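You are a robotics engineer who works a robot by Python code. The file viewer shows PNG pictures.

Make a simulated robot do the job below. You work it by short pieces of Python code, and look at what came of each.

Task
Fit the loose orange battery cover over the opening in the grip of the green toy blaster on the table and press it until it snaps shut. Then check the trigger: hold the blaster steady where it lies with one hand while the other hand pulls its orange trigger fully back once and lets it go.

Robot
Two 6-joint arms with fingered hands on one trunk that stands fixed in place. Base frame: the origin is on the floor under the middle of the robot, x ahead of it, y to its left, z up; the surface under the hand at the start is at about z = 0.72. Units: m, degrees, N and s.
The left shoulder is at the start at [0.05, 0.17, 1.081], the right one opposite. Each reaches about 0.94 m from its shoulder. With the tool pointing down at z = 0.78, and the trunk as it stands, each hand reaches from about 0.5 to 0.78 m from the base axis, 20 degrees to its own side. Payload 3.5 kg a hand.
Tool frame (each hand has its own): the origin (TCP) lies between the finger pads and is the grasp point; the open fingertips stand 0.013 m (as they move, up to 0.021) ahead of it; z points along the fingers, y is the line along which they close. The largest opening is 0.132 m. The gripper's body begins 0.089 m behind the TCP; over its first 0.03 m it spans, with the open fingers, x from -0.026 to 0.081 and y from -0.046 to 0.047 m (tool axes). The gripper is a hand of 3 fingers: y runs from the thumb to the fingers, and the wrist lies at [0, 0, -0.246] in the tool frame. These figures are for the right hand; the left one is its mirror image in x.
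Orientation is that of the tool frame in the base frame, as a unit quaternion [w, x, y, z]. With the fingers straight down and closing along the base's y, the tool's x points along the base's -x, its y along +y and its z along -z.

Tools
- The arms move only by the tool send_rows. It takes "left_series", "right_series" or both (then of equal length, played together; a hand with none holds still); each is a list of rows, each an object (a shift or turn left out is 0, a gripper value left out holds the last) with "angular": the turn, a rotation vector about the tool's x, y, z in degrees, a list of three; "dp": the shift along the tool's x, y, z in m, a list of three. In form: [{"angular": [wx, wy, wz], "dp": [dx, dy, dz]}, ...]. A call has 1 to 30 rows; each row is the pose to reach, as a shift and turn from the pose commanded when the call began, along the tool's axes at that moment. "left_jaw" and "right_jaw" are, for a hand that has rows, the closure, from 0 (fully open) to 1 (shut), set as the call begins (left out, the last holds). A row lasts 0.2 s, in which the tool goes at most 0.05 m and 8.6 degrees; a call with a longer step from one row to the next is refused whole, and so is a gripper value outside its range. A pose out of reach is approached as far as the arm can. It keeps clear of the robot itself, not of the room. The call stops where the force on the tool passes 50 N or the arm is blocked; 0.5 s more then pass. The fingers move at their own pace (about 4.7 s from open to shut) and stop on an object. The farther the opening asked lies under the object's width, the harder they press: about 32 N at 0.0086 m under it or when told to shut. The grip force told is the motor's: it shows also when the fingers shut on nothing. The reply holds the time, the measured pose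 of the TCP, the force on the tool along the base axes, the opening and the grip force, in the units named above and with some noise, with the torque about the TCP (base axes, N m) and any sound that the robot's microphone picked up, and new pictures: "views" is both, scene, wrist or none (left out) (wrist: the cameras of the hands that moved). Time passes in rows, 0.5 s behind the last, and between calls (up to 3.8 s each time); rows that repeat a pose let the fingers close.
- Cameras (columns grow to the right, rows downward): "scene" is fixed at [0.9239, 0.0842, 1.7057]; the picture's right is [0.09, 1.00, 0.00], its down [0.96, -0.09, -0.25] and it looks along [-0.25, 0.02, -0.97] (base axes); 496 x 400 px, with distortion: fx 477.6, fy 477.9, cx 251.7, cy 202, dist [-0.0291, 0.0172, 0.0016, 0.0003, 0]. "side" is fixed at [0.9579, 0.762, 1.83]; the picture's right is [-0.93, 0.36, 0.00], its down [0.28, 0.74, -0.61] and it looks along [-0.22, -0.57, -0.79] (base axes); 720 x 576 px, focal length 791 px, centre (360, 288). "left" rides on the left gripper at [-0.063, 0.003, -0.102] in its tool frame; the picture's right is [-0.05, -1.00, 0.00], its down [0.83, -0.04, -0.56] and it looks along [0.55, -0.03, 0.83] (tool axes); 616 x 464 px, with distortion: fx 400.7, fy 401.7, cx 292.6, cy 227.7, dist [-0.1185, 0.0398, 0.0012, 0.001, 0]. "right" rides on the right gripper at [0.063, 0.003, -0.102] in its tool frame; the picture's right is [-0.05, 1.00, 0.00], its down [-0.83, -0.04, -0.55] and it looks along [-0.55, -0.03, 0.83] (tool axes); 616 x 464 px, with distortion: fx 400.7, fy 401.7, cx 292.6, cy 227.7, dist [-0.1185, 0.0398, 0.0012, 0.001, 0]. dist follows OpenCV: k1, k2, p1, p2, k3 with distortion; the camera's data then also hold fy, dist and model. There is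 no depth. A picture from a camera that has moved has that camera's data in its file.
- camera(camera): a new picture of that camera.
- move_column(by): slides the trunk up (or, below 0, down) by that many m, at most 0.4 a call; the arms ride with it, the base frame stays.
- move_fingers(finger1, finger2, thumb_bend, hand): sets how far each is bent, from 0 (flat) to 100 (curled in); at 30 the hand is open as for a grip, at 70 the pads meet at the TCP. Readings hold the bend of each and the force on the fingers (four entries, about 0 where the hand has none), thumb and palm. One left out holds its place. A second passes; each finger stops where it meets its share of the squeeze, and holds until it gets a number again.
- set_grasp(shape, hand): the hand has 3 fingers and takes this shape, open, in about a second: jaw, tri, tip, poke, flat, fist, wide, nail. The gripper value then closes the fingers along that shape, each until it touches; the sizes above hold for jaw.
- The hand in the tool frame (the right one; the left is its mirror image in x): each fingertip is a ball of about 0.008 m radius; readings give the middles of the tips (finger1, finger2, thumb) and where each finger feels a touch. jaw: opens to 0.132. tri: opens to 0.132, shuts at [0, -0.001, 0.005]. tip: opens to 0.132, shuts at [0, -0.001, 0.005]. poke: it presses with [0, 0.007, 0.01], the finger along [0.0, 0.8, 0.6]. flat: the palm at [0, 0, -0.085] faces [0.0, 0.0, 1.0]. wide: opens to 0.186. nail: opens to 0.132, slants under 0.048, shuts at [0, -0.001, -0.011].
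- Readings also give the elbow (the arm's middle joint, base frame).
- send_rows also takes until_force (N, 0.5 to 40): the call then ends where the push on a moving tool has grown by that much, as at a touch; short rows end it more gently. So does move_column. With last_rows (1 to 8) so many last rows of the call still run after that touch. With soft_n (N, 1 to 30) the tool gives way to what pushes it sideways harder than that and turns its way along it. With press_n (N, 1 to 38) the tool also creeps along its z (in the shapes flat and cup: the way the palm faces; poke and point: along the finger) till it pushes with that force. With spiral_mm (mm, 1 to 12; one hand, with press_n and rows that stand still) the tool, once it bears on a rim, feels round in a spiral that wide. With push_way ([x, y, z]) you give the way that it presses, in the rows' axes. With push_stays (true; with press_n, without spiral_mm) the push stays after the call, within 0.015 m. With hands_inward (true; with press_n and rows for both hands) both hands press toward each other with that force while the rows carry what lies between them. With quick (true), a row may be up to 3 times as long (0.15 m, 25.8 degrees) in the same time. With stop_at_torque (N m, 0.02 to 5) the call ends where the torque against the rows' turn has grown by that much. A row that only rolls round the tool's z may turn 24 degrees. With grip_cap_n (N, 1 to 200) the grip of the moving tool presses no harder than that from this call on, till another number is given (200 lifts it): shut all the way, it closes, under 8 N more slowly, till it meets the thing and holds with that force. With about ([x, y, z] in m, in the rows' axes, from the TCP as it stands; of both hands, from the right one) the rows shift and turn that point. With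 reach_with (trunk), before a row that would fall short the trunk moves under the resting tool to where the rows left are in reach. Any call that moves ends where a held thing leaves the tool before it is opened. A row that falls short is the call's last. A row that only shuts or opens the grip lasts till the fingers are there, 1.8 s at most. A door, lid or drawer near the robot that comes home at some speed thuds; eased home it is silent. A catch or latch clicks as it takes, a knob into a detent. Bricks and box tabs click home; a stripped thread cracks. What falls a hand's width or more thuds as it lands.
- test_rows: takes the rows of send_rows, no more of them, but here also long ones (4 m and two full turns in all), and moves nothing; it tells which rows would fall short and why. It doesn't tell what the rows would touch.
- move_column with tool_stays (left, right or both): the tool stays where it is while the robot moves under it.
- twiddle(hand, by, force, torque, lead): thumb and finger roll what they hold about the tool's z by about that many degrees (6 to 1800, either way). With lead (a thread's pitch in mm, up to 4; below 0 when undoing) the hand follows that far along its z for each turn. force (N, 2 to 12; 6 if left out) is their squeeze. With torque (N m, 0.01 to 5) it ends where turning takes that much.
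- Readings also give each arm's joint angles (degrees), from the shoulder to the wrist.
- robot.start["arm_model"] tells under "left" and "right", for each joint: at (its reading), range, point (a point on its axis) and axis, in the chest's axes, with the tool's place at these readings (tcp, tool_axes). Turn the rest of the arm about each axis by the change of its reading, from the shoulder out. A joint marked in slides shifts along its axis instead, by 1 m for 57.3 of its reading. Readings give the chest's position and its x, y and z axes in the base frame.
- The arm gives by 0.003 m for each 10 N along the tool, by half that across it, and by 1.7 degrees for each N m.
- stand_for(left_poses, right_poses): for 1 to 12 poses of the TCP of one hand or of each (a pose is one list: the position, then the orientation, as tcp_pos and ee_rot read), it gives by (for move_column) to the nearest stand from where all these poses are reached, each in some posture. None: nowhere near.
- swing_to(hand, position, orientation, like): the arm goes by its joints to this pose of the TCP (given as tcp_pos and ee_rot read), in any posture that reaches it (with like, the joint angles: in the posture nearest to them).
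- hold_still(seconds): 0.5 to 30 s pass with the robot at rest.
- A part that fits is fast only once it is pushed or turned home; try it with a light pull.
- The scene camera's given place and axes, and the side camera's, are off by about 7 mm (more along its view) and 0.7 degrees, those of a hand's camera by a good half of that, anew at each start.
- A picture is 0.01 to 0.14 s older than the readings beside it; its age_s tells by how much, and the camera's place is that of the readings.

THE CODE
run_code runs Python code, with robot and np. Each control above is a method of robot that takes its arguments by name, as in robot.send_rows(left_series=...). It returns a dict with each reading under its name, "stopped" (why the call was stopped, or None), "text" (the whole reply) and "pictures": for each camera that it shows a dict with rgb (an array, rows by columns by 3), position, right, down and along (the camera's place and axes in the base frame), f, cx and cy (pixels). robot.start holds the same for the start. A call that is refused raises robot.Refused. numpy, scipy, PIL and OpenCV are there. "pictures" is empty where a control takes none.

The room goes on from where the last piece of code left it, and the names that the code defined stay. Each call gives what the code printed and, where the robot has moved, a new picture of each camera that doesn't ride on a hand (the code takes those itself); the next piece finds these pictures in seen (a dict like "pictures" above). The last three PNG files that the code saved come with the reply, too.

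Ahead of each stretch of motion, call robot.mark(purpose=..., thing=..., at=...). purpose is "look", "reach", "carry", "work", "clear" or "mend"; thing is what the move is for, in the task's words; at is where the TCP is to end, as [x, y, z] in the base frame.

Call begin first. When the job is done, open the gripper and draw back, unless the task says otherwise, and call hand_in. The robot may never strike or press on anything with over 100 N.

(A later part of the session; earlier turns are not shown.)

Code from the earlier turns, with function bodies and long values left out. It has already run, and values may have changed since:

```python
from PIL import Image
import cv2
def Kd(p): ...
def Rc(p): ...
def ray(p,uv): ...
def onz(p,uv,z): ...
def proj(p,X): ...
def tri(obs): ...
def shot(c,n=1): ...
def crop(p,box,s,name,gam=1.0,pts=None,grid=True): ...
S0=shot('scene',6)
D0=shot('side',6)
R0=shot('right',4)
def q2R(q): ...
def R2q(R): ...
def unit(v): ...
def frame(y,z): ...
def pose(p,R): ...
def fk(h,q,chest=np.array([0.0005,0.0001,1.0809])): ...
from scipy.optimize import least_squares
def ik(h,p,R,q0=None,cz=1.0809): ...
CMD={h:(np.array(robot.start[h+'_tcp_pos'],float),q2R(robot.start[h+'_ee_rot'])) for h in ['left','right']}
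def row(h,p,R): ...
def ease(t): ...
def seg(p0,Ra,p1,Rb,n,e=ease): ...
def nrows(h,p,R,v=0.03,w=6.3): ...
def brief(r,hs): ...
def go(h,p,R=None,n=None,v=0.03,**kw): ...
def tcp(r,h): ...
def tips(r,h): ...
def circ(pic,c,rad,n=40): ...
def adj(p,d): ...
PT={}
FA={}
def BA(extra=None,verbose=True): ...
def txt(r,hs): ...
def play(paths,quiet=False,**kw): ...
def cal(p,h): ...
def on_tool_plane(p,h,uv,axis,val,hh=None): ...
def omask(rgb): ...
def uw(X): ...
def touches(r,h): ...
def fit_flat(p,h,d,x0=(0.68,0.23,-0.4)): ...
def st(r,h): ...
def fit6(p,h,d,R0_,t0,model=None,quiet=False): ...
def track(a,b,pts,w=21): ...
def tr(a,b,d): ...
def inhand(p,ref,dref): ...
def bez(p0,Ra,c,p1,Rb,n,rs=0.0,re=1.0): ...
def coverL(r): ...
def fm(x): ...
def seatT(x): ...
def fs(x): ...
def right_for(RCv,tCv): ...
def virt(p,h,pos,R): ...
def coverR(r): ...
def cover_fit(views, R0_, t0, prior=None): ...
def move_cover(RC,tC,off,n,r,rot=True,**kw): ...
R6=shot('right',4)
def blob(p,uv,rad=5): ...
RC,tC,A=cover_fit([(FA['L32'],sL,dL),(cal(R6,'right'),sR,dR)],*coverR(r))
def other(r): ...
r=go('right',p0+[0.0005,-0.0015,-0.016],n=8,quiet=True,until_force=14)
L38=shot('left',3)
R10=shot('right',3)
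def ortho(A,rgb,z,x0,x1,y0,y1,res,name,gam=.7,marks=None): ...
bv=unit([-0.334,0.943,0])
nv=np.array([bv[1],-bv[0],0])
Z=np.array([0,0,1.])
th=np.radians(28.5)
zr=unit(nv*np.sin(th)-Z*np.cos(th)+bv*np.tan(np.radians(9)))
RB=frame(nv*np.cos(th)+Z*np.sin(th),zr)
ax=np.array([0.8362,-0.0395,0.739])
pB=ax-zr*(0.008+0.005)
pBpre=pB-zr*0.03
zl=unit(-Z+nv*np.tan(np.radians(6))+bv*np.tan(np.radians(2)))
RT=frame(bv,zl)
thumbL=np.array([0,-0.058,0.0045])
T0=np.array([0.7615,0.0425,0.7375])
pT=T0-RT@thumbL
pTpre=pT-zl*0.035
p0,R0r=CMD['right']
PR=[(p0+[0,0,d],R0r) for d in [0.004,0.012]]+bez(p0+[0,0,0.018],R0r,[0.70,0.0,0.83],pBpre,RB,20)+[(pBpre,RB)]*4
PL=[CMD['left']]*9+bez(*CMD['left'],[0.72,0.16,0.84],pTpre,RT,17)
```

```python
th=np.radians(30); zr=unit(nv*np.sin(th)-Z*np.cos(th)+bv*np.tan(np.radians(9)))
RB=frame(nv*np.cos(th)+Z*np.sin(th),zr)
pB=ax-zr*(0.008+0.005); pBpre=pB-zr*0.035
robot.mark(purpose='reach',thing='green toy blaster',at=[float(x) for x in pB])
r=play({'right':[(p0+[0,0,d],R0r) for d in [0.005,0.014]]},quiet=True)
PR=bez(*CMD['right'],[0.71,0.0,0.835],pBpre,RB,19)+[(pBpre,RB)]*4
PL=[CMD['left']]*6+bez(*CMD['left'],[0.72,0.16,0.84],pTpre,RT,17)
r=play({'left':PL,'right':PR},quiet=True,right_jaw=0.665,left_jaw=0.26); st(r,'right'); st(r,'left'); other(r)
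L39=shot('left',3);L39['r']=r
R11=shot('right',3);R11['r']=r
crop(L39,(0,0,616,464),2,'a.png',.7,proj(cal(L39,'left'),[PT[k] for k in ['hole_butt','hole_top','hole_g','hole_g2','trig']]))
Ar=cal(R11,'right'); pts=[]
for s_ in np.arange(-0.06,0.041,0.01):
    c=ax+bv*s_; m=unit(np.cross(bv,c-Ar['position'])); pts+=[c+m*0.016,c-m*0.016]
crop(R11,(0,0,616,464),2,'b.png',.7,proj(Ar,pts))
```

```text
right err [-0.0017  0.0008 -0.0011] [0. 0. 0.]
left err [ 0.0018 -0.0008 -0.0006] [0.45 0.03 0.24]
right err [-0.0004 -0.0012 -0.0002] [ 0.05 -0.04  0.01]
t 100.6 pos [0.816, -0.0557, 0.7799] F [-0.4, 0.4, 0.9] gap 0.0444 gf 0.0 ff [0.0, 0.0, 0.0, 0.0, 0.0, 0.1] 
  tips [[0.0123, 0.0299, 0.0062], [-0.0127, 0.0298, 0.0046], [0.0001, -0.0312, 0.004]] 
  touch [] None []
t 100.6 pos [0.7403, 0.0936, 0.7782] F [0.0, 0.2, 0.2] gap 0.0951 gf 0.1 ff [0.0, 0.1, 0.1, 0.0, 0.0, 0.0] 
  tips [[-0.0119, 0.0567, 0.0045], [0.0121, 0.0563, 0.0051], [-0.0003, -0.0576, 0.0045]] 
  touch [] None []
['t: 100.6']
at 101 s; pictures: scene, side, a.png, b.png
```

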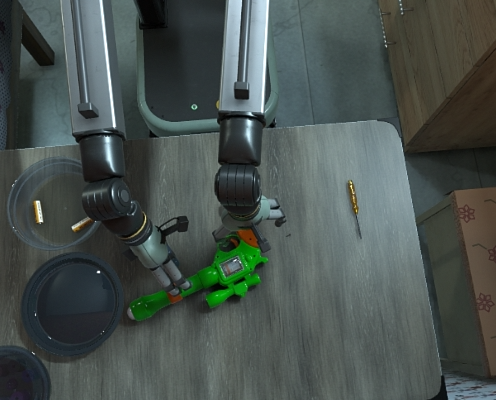

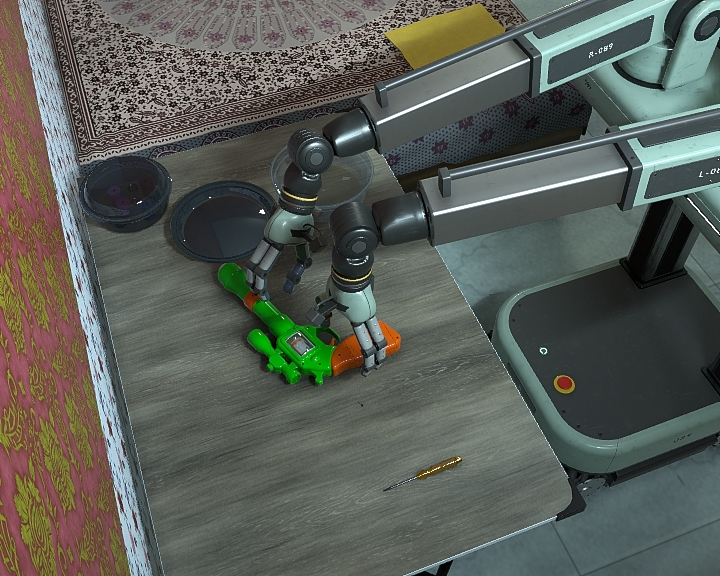

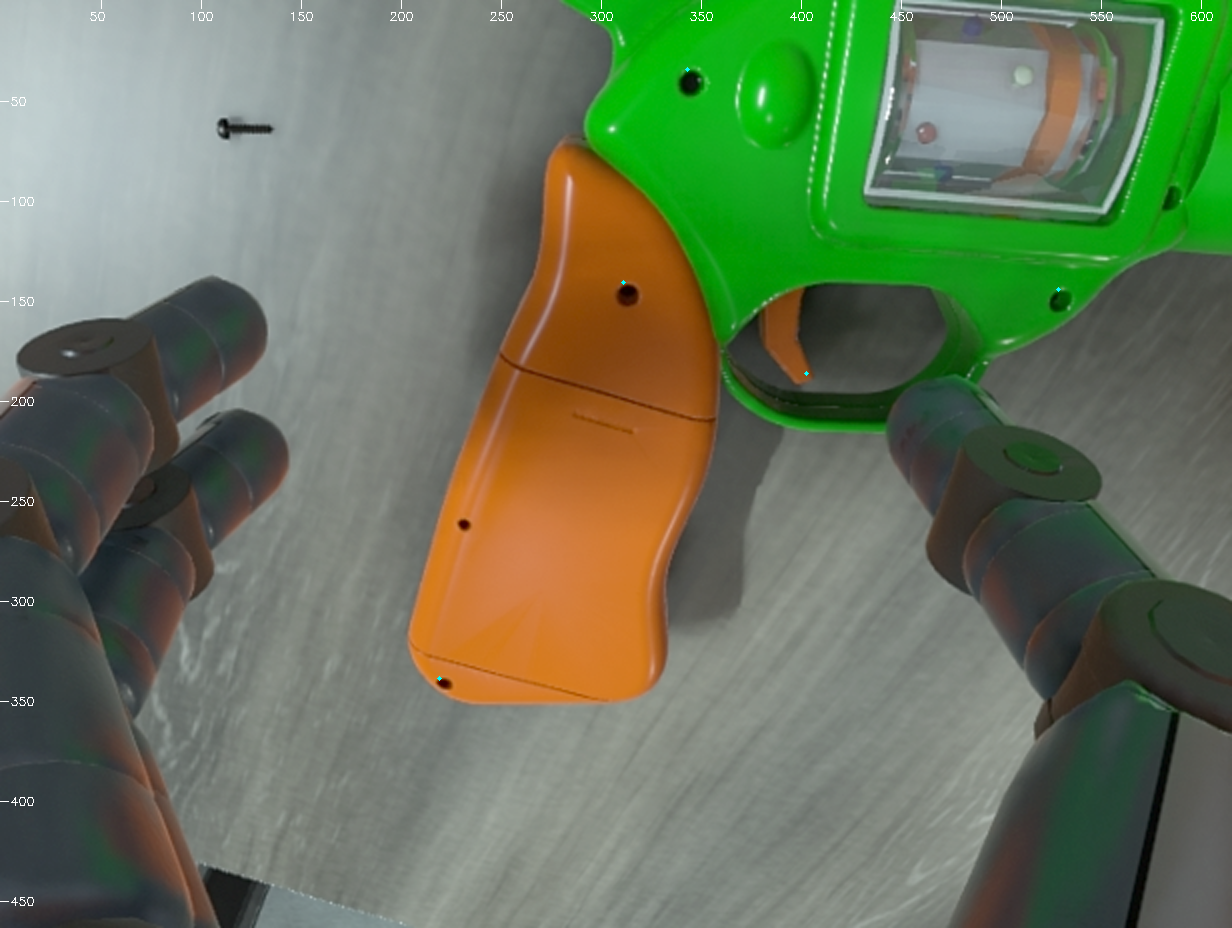

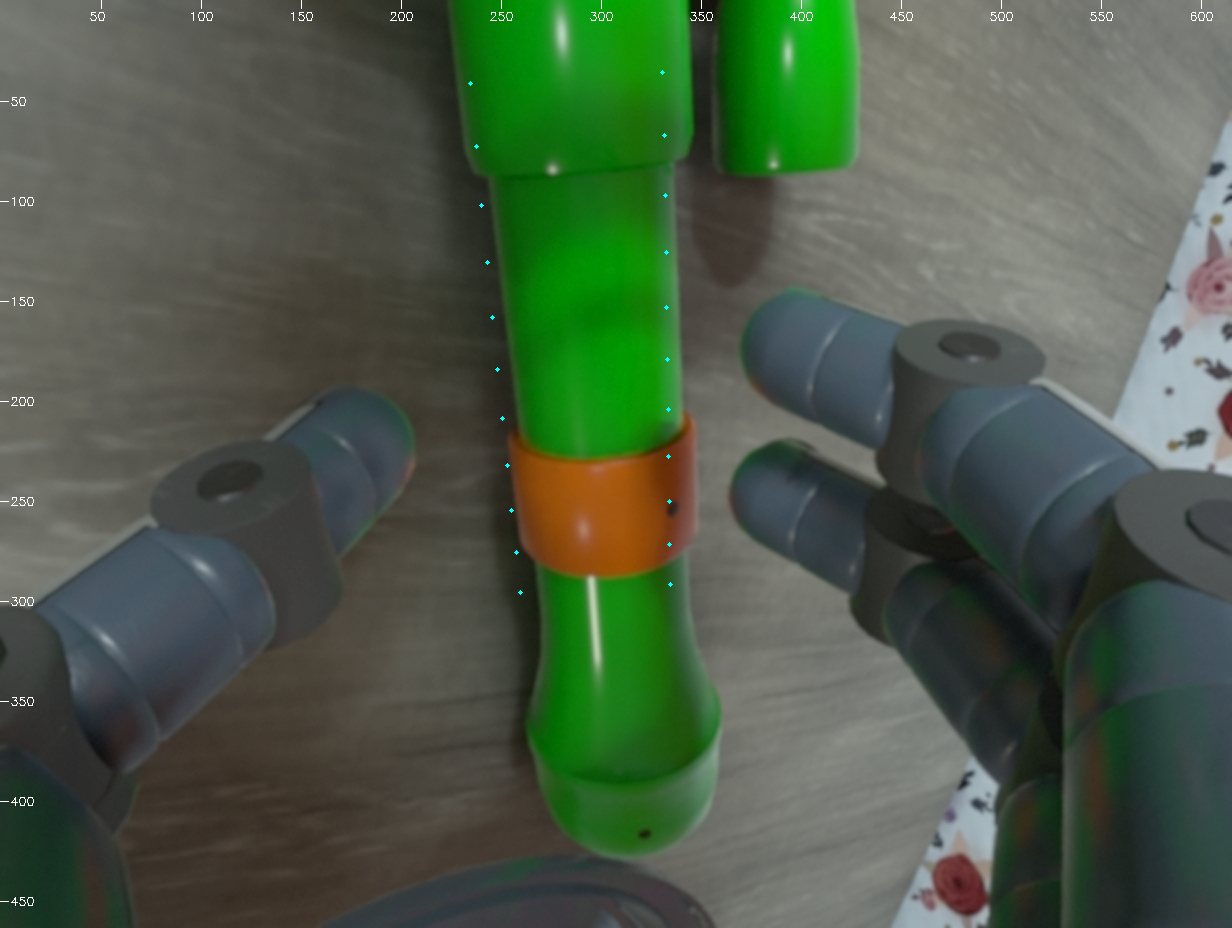

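```python
CMD['right']=(0.5*CMD['right'][0]+0.5*tcp(r,'right')[0],RB)
pB2=pB+RB[:,1]*0.0023+bv*0.002
r=go('right',pB2-zr*0.002,RB,n=7,quiet=True,until_force=4); st(r,'right'); print(tips(r,'right'))
robot.mark(purpose='work',thing='green toy blaster',at=[float(x) for x in pB2])
pp=CMD['right'][0]
r=play({'right':[(pp+zr*d,CMD['right'][1]) for d in [0.0005,0.001,0.0015,0.0015,0.0015,0.0015]]},quiet=True,right_jaw=0.85,grip_cap_n=12); st(r,'right'); other(r); print(tips(r,'right'))
L40=shot('left',4);L40['r']=r
R12=shot('right',2);R12['r']=r
crop(L40,(0,0,616,464),2,'a.png',.7,proj(cal(L40,'left'),[PT[k] for k in ['hole_butt','hole_top','hole_g','hole_g2','trig']]))
crop(R12,(0,0,616,464),2,'b.png',.7)
```

```text
right err [ 0.0003 -0.0006 -0.001 ] [ 0.05 -0.04  0.01]
t 102.7 pos [0.8315, -0.0422, 0.752] F [-0.1, -0.3, -0.1] gap 0.0444 gf 0.0 ff [0.0, 0.0, 0.0, 0.0, 0.1, 0.0] 
  tips [[0.0123, 0.0299, 0.0062], [-0.0127, 0.0298, 0.0046], [0.0001, -0.0312, 0.004]] 
  touch [] None []
[[ 0.8535 -0.0205  0.7633]
 [ 0.8628 -0.0436  0.7613]
 [ 0.8077 -0.0499  0.733 ]]
right err [-0.     -0.0006  0.0004] [ 0.07 -0.22  0.08]
t 104.4 pos [0.8318, -0.0418, 0.7521] F [-0.26, -0.51, 1.96] gap 0.0239 gf 11.8 ff [4.3, 5.8, 0.1, 0.0, 8.9, 0.0] 
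  tips [[0.0116, 0.0177, 0.0049], [-0.0121, 0.0212, 0.0057], [0.0003, -0.0202, 0.0047]] 
  touch [[0.0112, 0.014, 0.0078], [-0.012, 0.0151, 0.0069], [0.0001, -0.0153, 0.0077]] None []
['t: 104.4']
[[ 0.8435 -0.0246  0.7584]
 [ 0.8563 -0.0448  0.7563]
 [ 0.8172 -0.0459  0.738 ]]
at 104 s; pictures: scene, side, a.png, b.png
```

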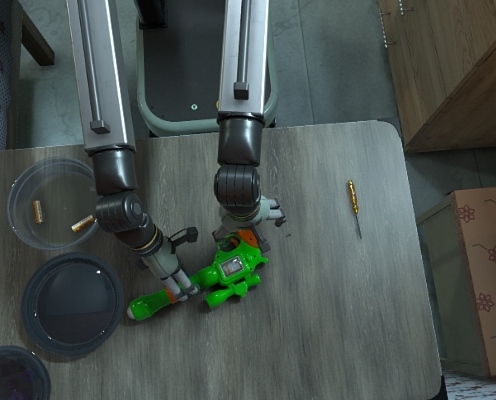

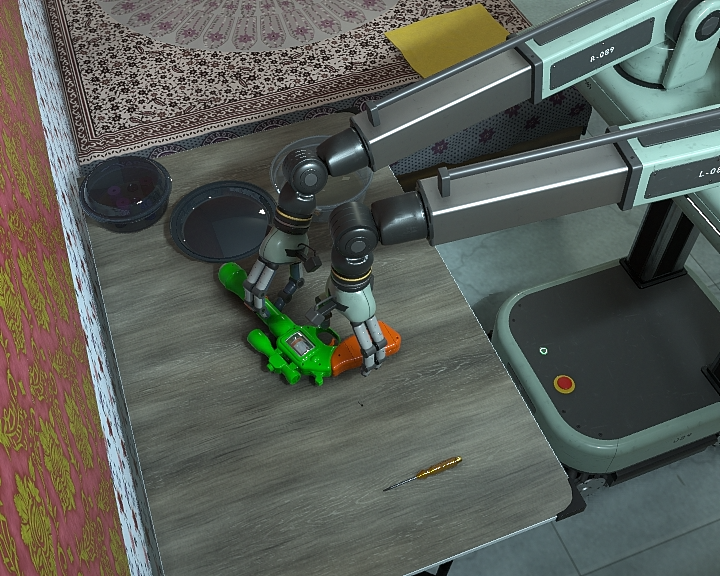

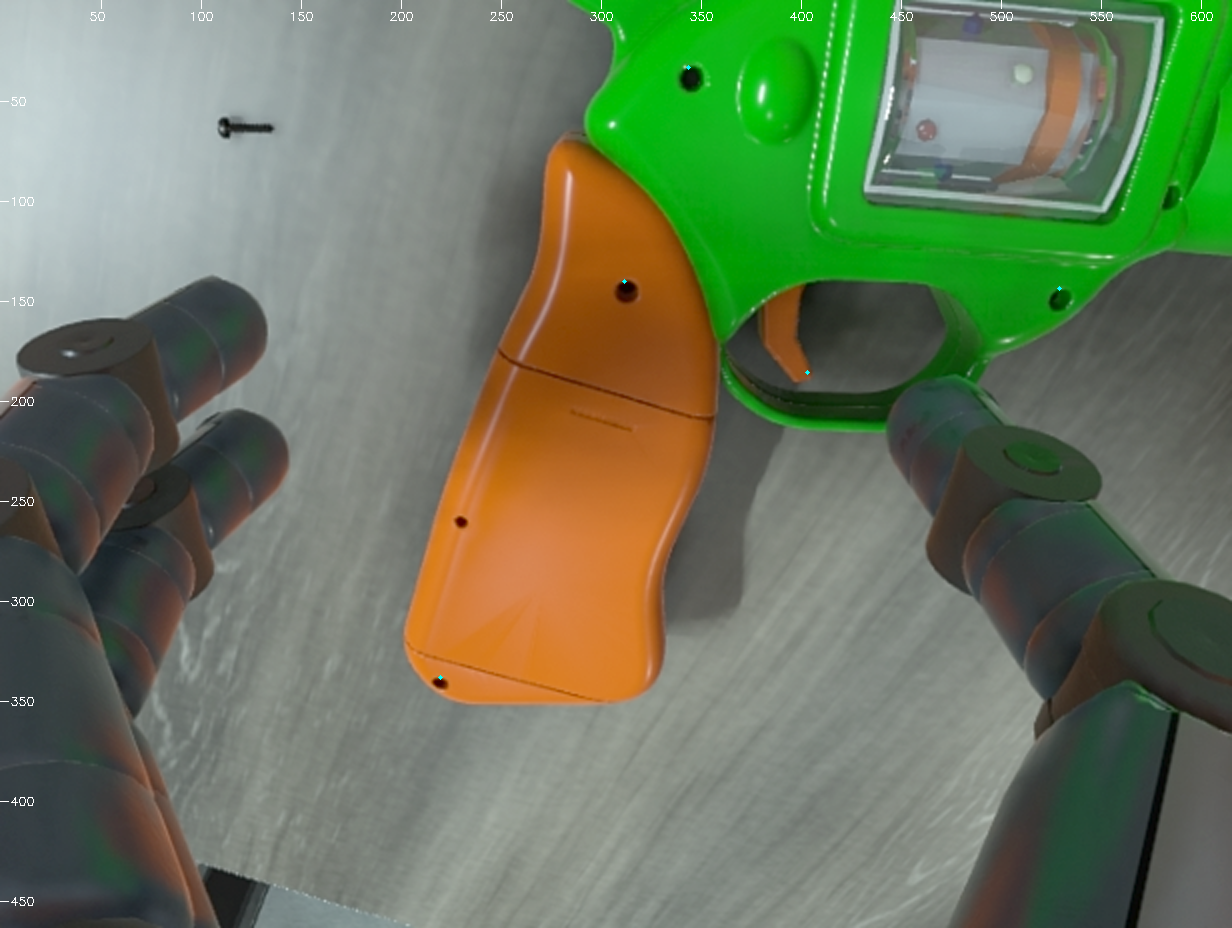

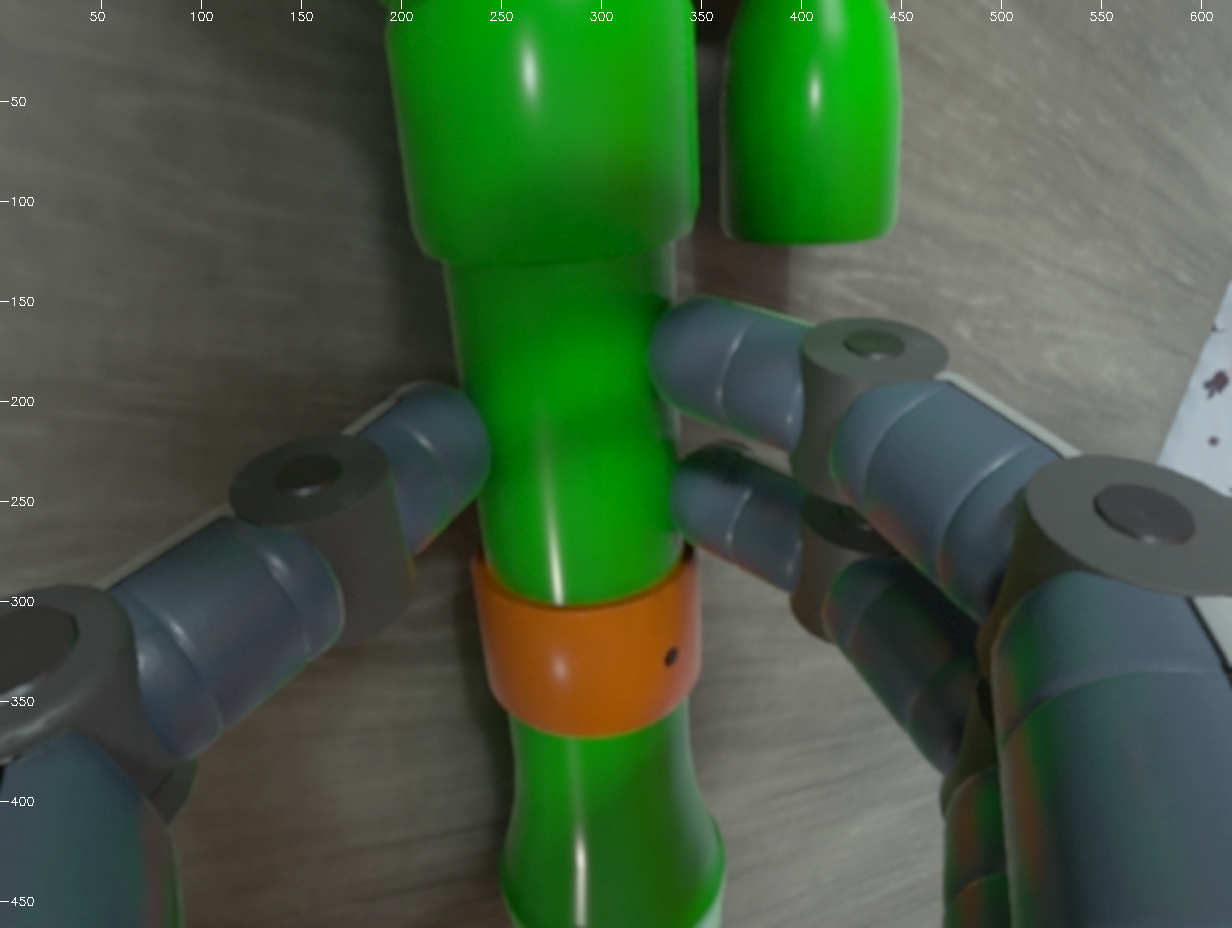

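```python
dB={'hole_butt':blob(L40,(219.5,341),6),'hole_top':blob(L40,(312.5,145),9),'hole_g':blob(L40,(345,39),9),'hole_g2':blob(L40,(529.5,149.5),9)}
A40=cal(L40,'left')
def fp(x): return np.r_[((proj(adj(A40,x),[PT[k] for k in dB])-np.array(list(dB.values())))/.7).ravel(),x/np.array([.003]*3+[.01]*3)]
s=least_squares(fp,np.zeros(6),x_scale=.001); print(s.fun.round(1)); A40b=adj(A40,s.x)
# tool pose in the blaster's frame, from the camera mount
pl,Rl=tcp(r,'left'); Rmount=Rl.T@Rc(L40).T
camT=np.array([-0.063,0.003,-0.102])+Rmount@np.array([0.0008,-0.0008,-0.0008])
Rl_b=Rc(A40b).T@Rmount.T; pl_b=A40b['position']-Rl_b@camT
th_b=pl_b+Rl_b@thumbL; print('tcp',pl,pl_b,'thumb',th_b)
def nb(X): return np.array([(X-T0)@nv,(X-T0)@bv,X[2]]).round(4)
for nm,uv,z in [('body edge',(430,140),.7525),('guard inner top',(425,210),.749),('guard inner mid',(420,202),.738),('front',(489,175),.750),('rear',(362,175),.749),('trig tip',(404.5,187),.7423),('trig bend',(397.5,168),.7423),('trig root',(400.5,145),.7423),('trig back',(381,165),.7423)]:
    print(nm,nb(onz(A40b,uv,z)))
print('thumb',nb(th_b))
crop(L40,(340,120,520,240),6,'a.png',.6)
```

```text
[-0.1  0.1 -0.2 -0.4  0.   0.5  0.2 -0.2 -0.1 -0.5 -0.2  0.   0.1 -0.4]
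tcp [0.7401 0.0936 0.7782] [0.7384 0.0951 0.7797] thumb [0.7588 0.0411 0.7726]
body edge [0.0153 0.0109 0.7525]
guard inner top [-0.0126  0.0059  0.749 ]
guard inner mid [-0.0141  0.0048  0.738 ]
front [ 0.0039 -0.0145  0.75  ]
rear [-0.0007  0.032   0.749 ]
trig tip [-0.0066  0.0136  0.7423]
trig bend [0.0009 0.0177 0.7423]
trig root [0.0099 0.0182 0.7423]
trig back [0.0015 0.0242 0.7423]
thumb [-0.003  -0.0004  0.7726]
at 104 s; pictures: a.png
```

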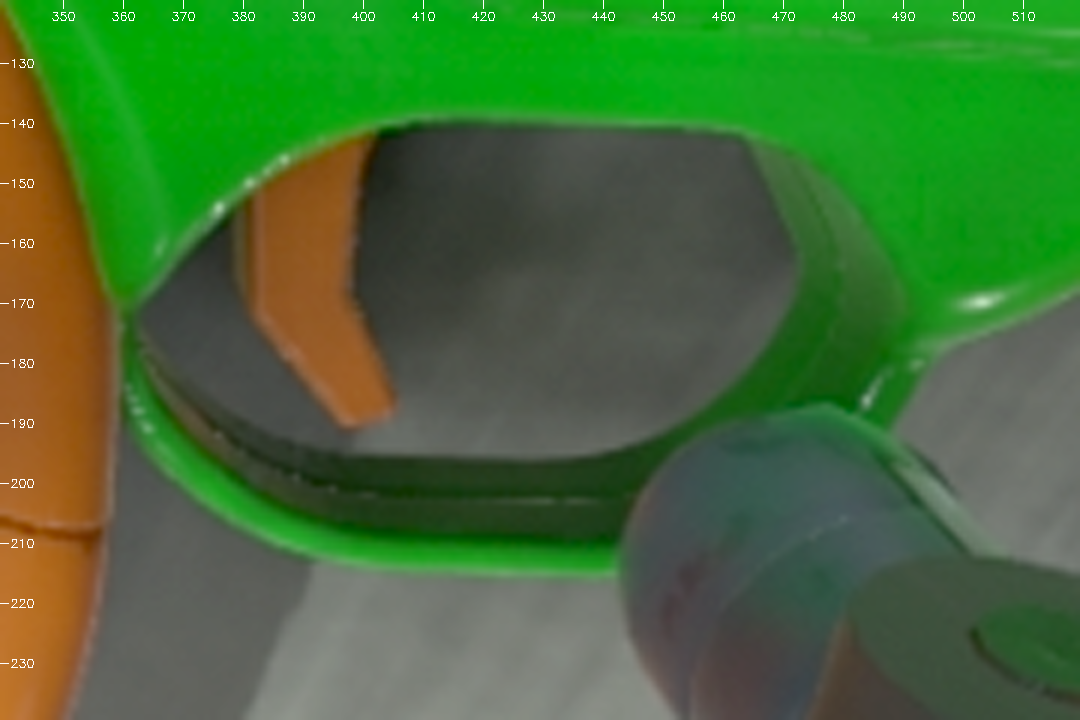

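```python
CMD['left']=tcp(r,'left')
pin_=CMD['left'][0]+nv*0.004+bv*0.0018+Z*(-0.035)
robot.mark(purpose='reach',thing='orange trigger',at=[float(x) for x in pin_])
r=go('left',pin_,n=8,quiet=True,until_force=3); st(r,'left'); other(r)
L41=shot('left',3);L41['r']=r
crop(L41,(300,100,580,340),4,'a.png',.6)
```

```text
left err [-0.0009 -0.0004  0.0006] [0. 0. 0.]
t 106.6 pos [0.7424, 0.0962, 0.7438] F [0.4, -0.4, -0.4] gap 0.0951 gf 0.0 ff [0.0, 0.0, 0.0, 0.0, 0.1, 0.0] 
  tips [[-0.0119, 0.0567, 0.0045], [0.0121, 0.0563, 0.0051], [-0.0003, -0.0576, 0.0045]] 
  touch [] None []
['t: 106.6']
at 107 s; pictures: scene, side, a.png
```

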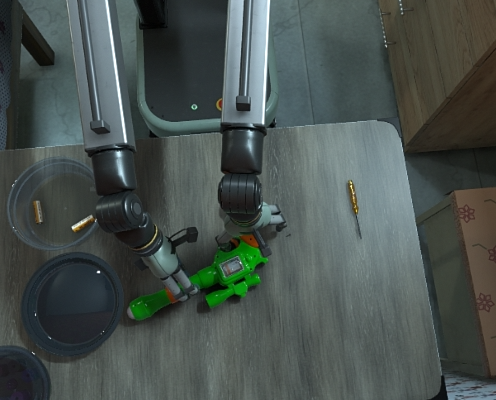

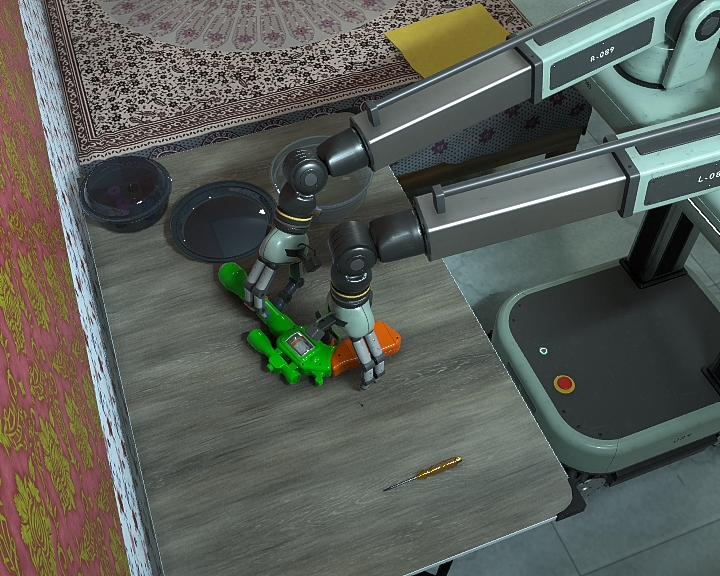

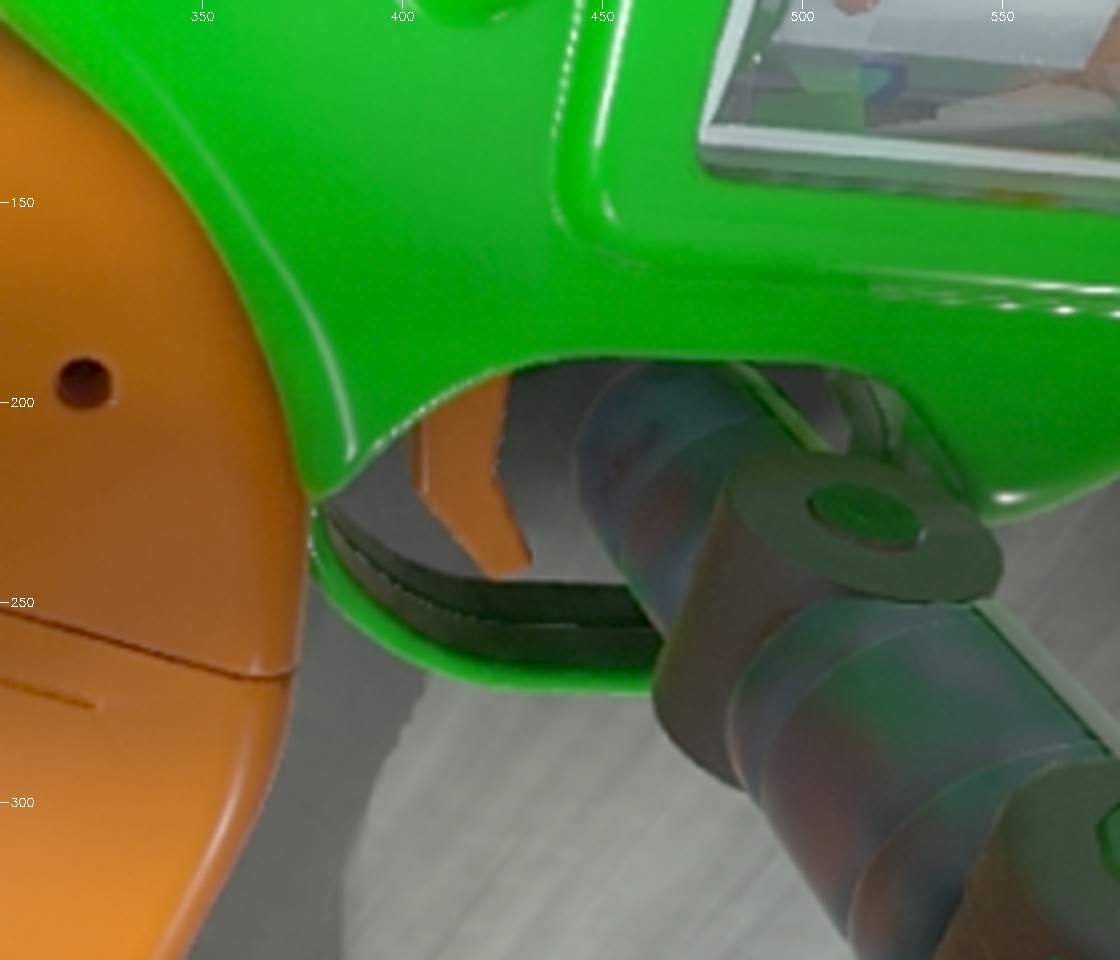

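```python
pA=CMD['left'][0].copy(); Rl=CMD['left'][1]
dirp=unit(bv-0.12*nv)
robot.mark(purpose='work',thing='orange trigger',at=[float(x) for x in pA+dirp*0.018])
r=play({'left':[(pA+dirp*d,Rl) for d in [0.003,0.006,0.009,0.011,0.013]]},quiet=True); st(r,'left'); st(r,'right'); other(r)
L42=shot('left',3);L42['r']=r
crop(L42,(300,100,580,340),4,'a.png',.6)
```

```text
left err [-0.0019  0.0001 -0.0005] [-0.02  0.1   0.14]
t 108.2 pos [0.7356, 0.1084, 0.7427] F [1.4, -2.6, 0.1] gap 0.0976 gf 0.0 ff [0.0, 0.0, 0.1, 0.1, 2.3, 0.0] 
  tips [[-0.0119, 0.0567, 0.0045], [0.0121, 0.0563, 0.0051], [0.0004, -0.0601, 0.0044]] 
  touch [None, None, [0.0043, -0.0529, 0.002]] None []
t 108.2 pos [0.8305, -0.0415, 0.7511] F [-0.9, 1.5, 2.7] gap 0.0239 gf 12.2 ff [4.5, 5.8, 0.0, 0.1, 9.0, 0.1] 
  tips [[0.0116, 0.0177, 0.0049], [-0.0121, 0.0212, 0.0057], [0.0003, -0.0202, 0.0047]] 
  touch [[0.0115, 0.0131, 0.0088], [-0.0119, 0.0151, 0.0065], [-0.0007, -0.0148, 0.007]] None []
['t: 108.2']
at 108 s; pictures: scene, side, a.png
```

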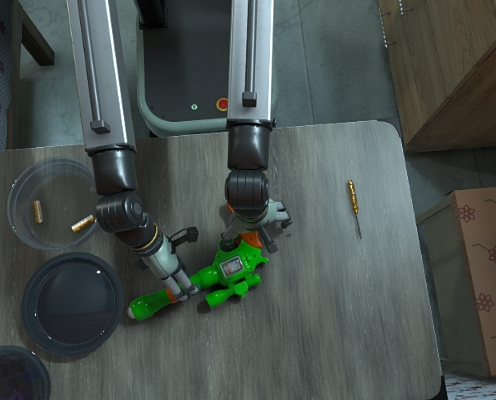

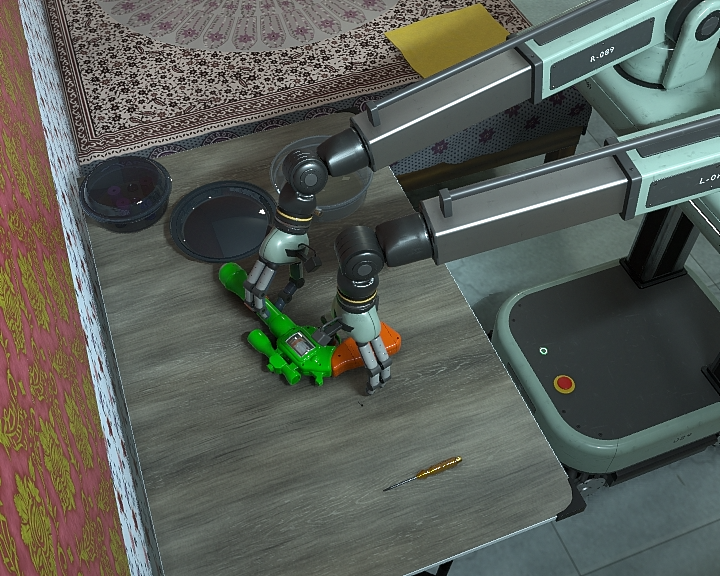

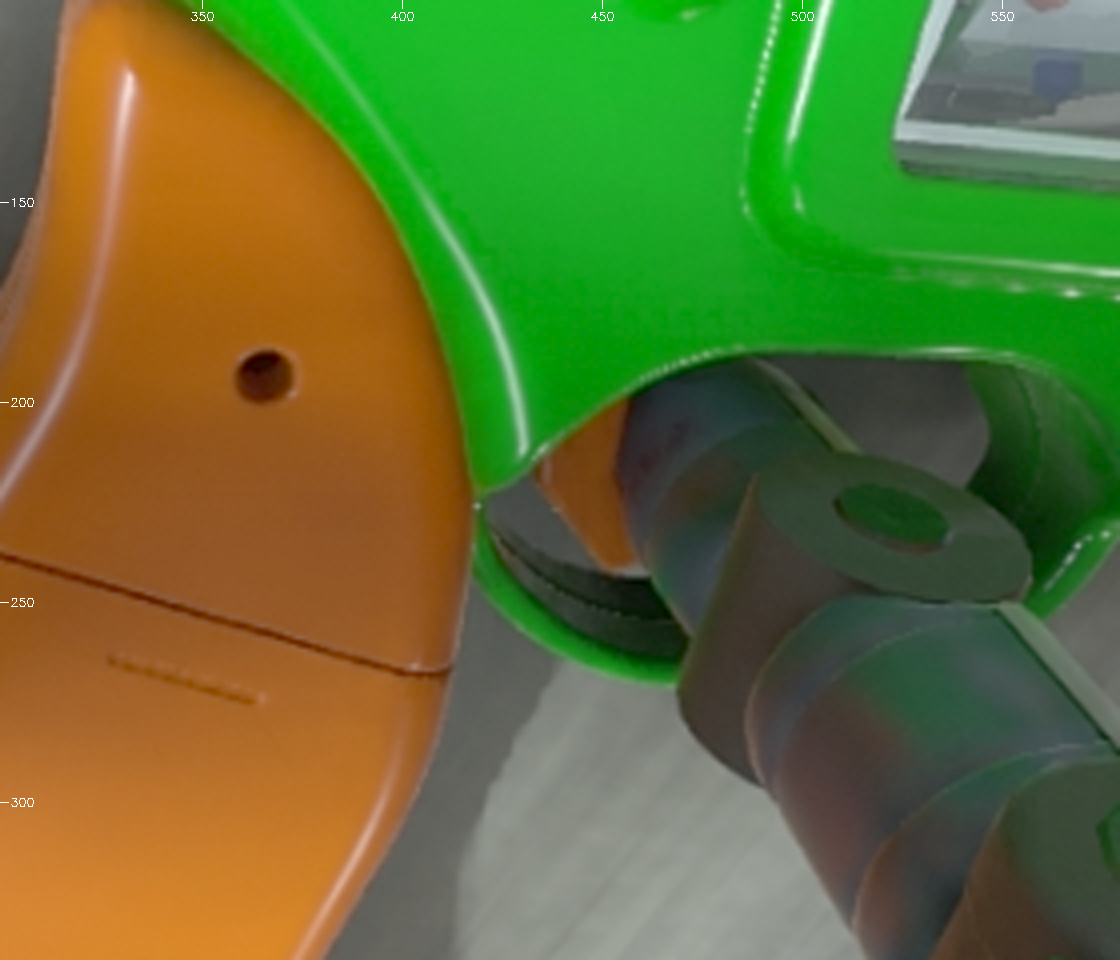

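```python
r=play({'left':[(pA+dirp*d,Rl) for d in [0.015,0.017,0.019]]},quiet=True); st(r,'left'); st(r,'right'); other(r)
L43=shot('left',3);L43['r']=r
crop(L43,(300,100,580,340),4,'a.png',.6)
```

```text
left err [-0.0005 -0.0011  0.0002] [-0.12 -0.03  0.13]
t 109.3 pos [0.7343, 0.1126, 0.7434] F [2.7, -4.9, 0.6] gap 0.098 gf 0.0 ff [0.1, 0.0, 0.0, 0.0, 4.5, 0.1] 
  tips [[-0.0119, 0.0567, 0.0045], [0.0121, 0.0563, 0.0051], [0.0004, -0.0601, 0.0044]] 
  touch [None, None, [0.0029, -0.0546, 0.0021]] None ['heard: click']
t 109.3 pos [0.8311, -0.04, 0.7499] F [-3.3, 1.2, 3.0] gap 0.0237 gf 12.3 ff [4.2, 5.8, 0.0, 0.1, 9.9, 0.0] 
  tips [[0.0116, 0.0177, 0.0049], [-0.0118, 0.0187, 0.0051], [0.0003, -0.0202, 0.0047]] 
  touch [[0.0106, 0.0136, 0.008], [-0.0126, 0.0145, 0.0074], [-0.0003, -0.015, 0.0066]] None ['heard: click']
['t: 109.3', 'heard: click']
at 109 s; pictures: scene, side, a.png
```

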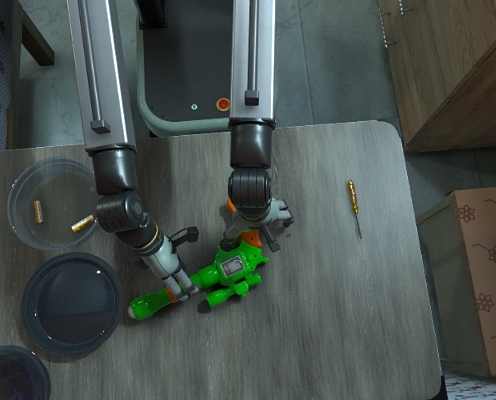

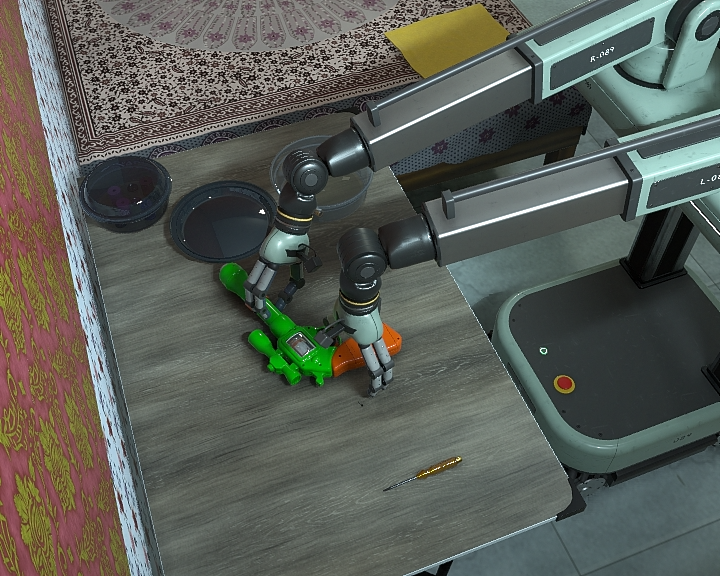

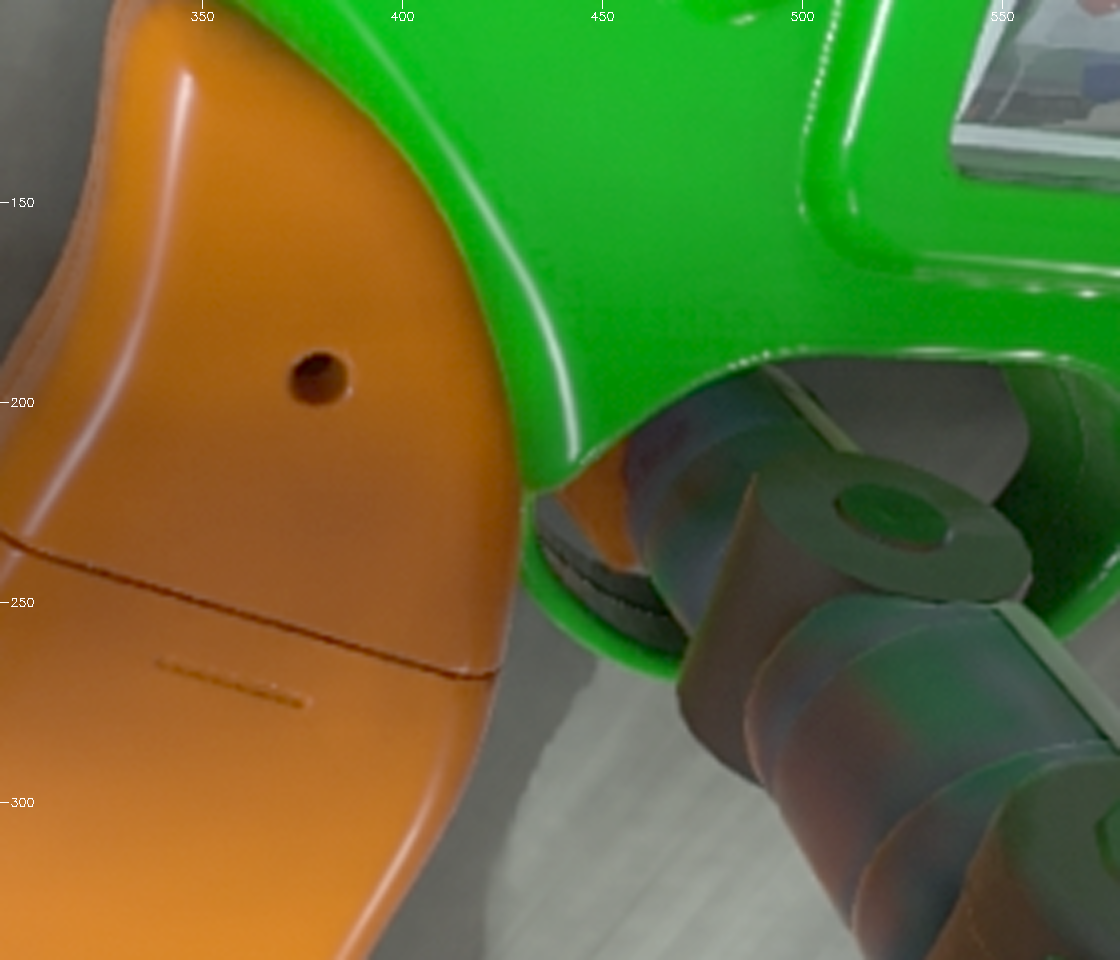

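```python
r=play({'left':[(pA+dirp*d,Rl) for d in [0.020,0.021]]},quiet=True); st(r,'left'); st(r,'right'); other(r)
L44=shot('left',3);L44['r']=r
crop(L44,(300,100,580,340),4,'a.png',.6)
print(track(L43,L44,[(379,194),(433,222),(455,240),(447,230)],11))
def edge_u(p,v,u0,u1):
    m=omask(p['rgb'])[v,u0:u1]; i=np.argmax(m>0.12); return u0+i-(m[i]-0.12)/(m[i]-m[i-1])
for p,h in [(L41,(320,195)),(L42,(365,193)),(L43,(379,194)),(L44,(381,194))]:
    b_=blob(p,h,11); print(b_,[round(edge_u(p,v,int(h[0])+58,480),1) for v in (228,232,236)])
```

```text
left err [ 0.0002 -0.0023 -0.0005] [-0.35  0.06 -0.24]
t 110.1 pos [0.7341, 0.1132, 0.7427] F [3.3, -3.6, -1.0] gap 0.0971 gf 0.1 ff [0.1, 0.0, 0.0, 0.0, 6.7, 0.0] 
  tips [[-0.0119, 0.0567, 0.0045], [0.0121, 0.0563, 0.0051], [0.0005, -0.0585, 0.0037]] 
  touch [None, None, [0.0041, -0.054, 0.0018]] None []
t 110.1 pos [0.8303, -0.039, 0.7522] F [-4.2, 4.5, 3.9] gap 0.0236 gf 11.8 ff [4.2, 5.8, 0.1, 0.1, 10.4, 0.1] 
  tips [[0.0116, 0.0177, 0.0049], [-0.0118, 0.0187, 0.0051], [0.0003, -0.0202, 0.0047]] 
  touch [[0.0107, 0.0137, 0.0081], [-0.0122, 0.0152, 0.0079], [0.0004, -0.0152, 0.0072]] None []
['t: 110.1']
[[  -1.8499    0.527 ]
 [  -1.9348    0.5145]
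 [  -1.5675   -0.4167]
 [ -98.6257 -259.1697]]
(np.float64(320.42), np.float64(195.69)) [np.float64(407.3), np.float64(410.6), np.float64(414.0)]
(np.float64(365.47), np.float64(193.92)) [np.float64(438.9), np.float64(442.4), np.float64(445.2)]
(np.float64(378.88), np.float64(194.44)) [np.float64(441.3), np.float64(444.1), np.float64(447.3)]
(np.float64(377.22), np.float64(194.92)) [np.float64(439.8), np.float64(443.1), np.float64(446.5)]
at 110 s; pictures: scene, side, a.png
```

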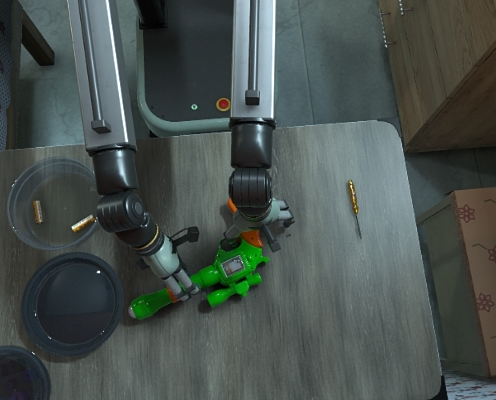

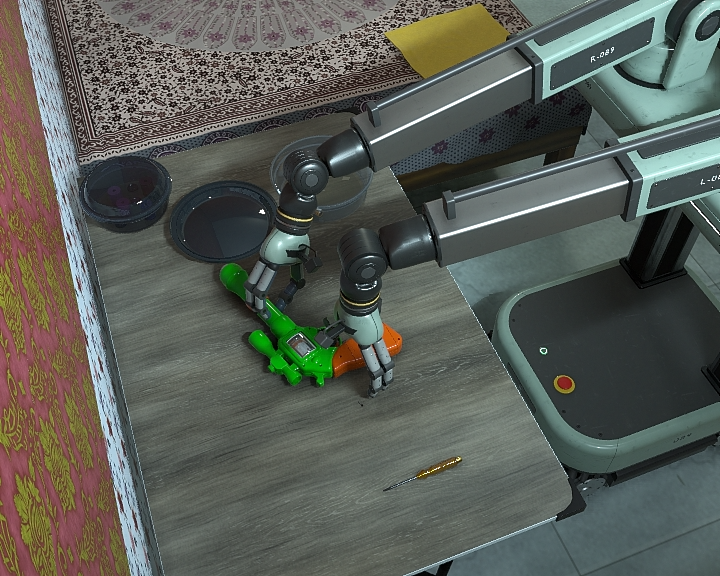

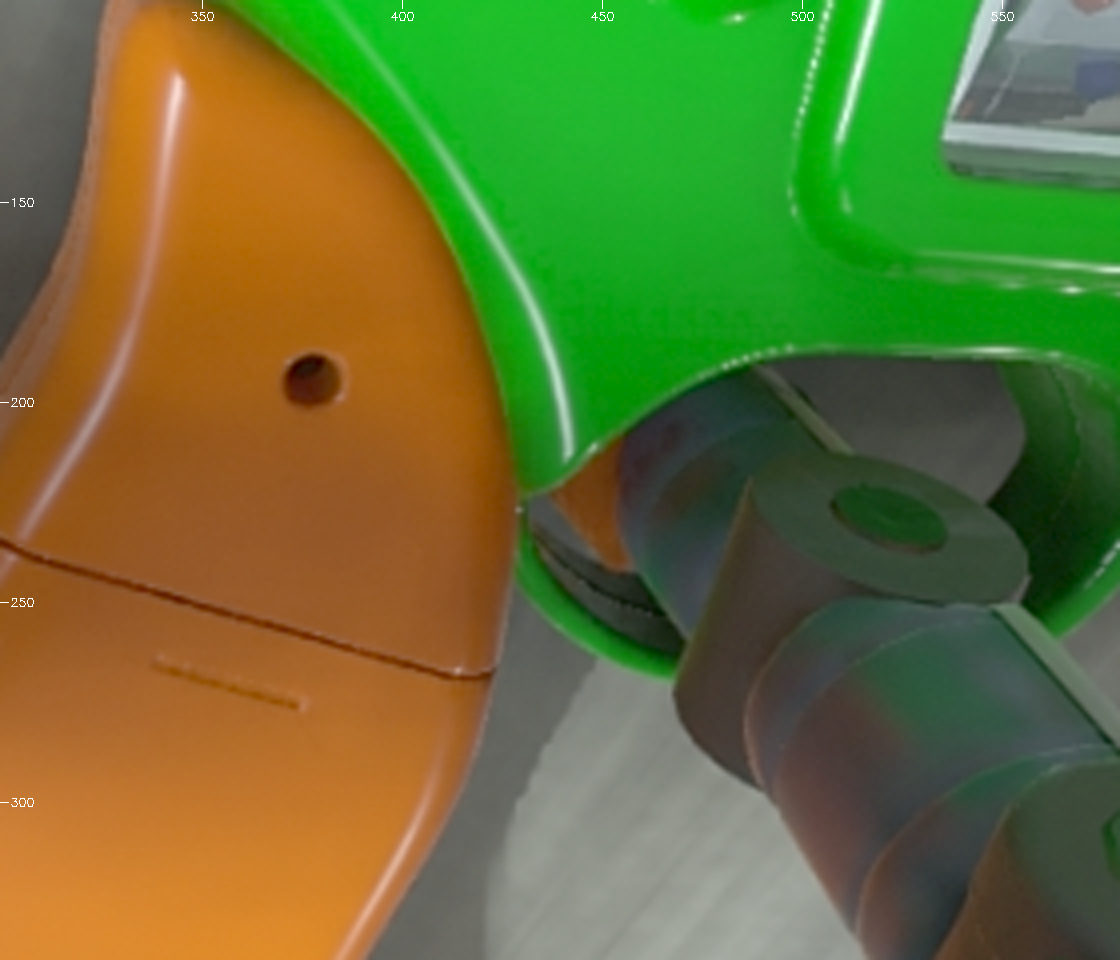

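```python
robot.mark(purpose='clear',thing='orange trigger',at=[float(x) for x in pA+dirp*0.003-Rl[:,2]*0.04])
r=play({'left':[(pA+dirp*d,Rl) for d in [0.018,0.012,0.006,0.003]]},quiet=True); st(r,'left'); st(r,'right'); other(r)
L45=shot('left',3);L45['r']=r
crop(L45,(300,100,580,340),4,'a.png',.6)
if r['left_finger forces'][4]<0.5:
    r=go('left',pA+dirp*0.003-Rl[:,2]*0.04,n=5,quiet=True); st(r,'left'); other(r)
    L46=shot('left',3);L46['r']=r
    crop(L46,(0,0,616,464),2,'b.png',.7)
```

```text
left err [-0.0006  0.001  -0.0006] [-0.21 -0.03 -0.35]
t 111.5 pos [0.7413, 0.1003, 0.7426] F [-0.1, 0.6, 1.1] gap 0.0954 gf 0.1 ff [0.1, 0.1, 0.0, 0.1, 0.1, 0.0] 
  tips [[-0.0119, 0.0567, 0.0045], [0.0121, 0.0563, 0.0051], [-0.0006, -0.054, 0.005]] 
  touch [] None []
t 111.5 pos [0.8307, -0.0416, 0.7507] F [-0.2, 0.6, 3.8] gap 0.0236 gf 11.8 ff [4.3, 5.8, 0.0, 0.0, 9.0, 0.0] 
  tips [[0.0116, 0.0177, 0.0049], [-0.0118, 0.0187, 0.0051], [0.0003, -0.0202, 0.0047]] 
  touch [[0.0108, 0.0142, 0.008], [-0.0126, 0.0155, 0.0068], [-0.0001, -0.0151, 0.0073]] None []
['t: 111.5']
left err [-0.001  -0.001   0.0003] [-0.2  -0.03 -0.46]
t 113.0 pos [0.7375, 0.0954, 0.7832] F [0.2, -0.7, 0.5] gap 0.0963 gf 0.0 ff [0.1, 0.1, 0.0, 0.0, 0.0, 0.1] 
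  tips [[-0.0119, 0.0567, 0.0045], [0.0121, 0.0563, 0.0051], [-0.0008, -0.0563, 0.0054]] 
  touch [] None []
['t: 113.0']
at 113 s; pictures: scene, side, a.png, b.png
```

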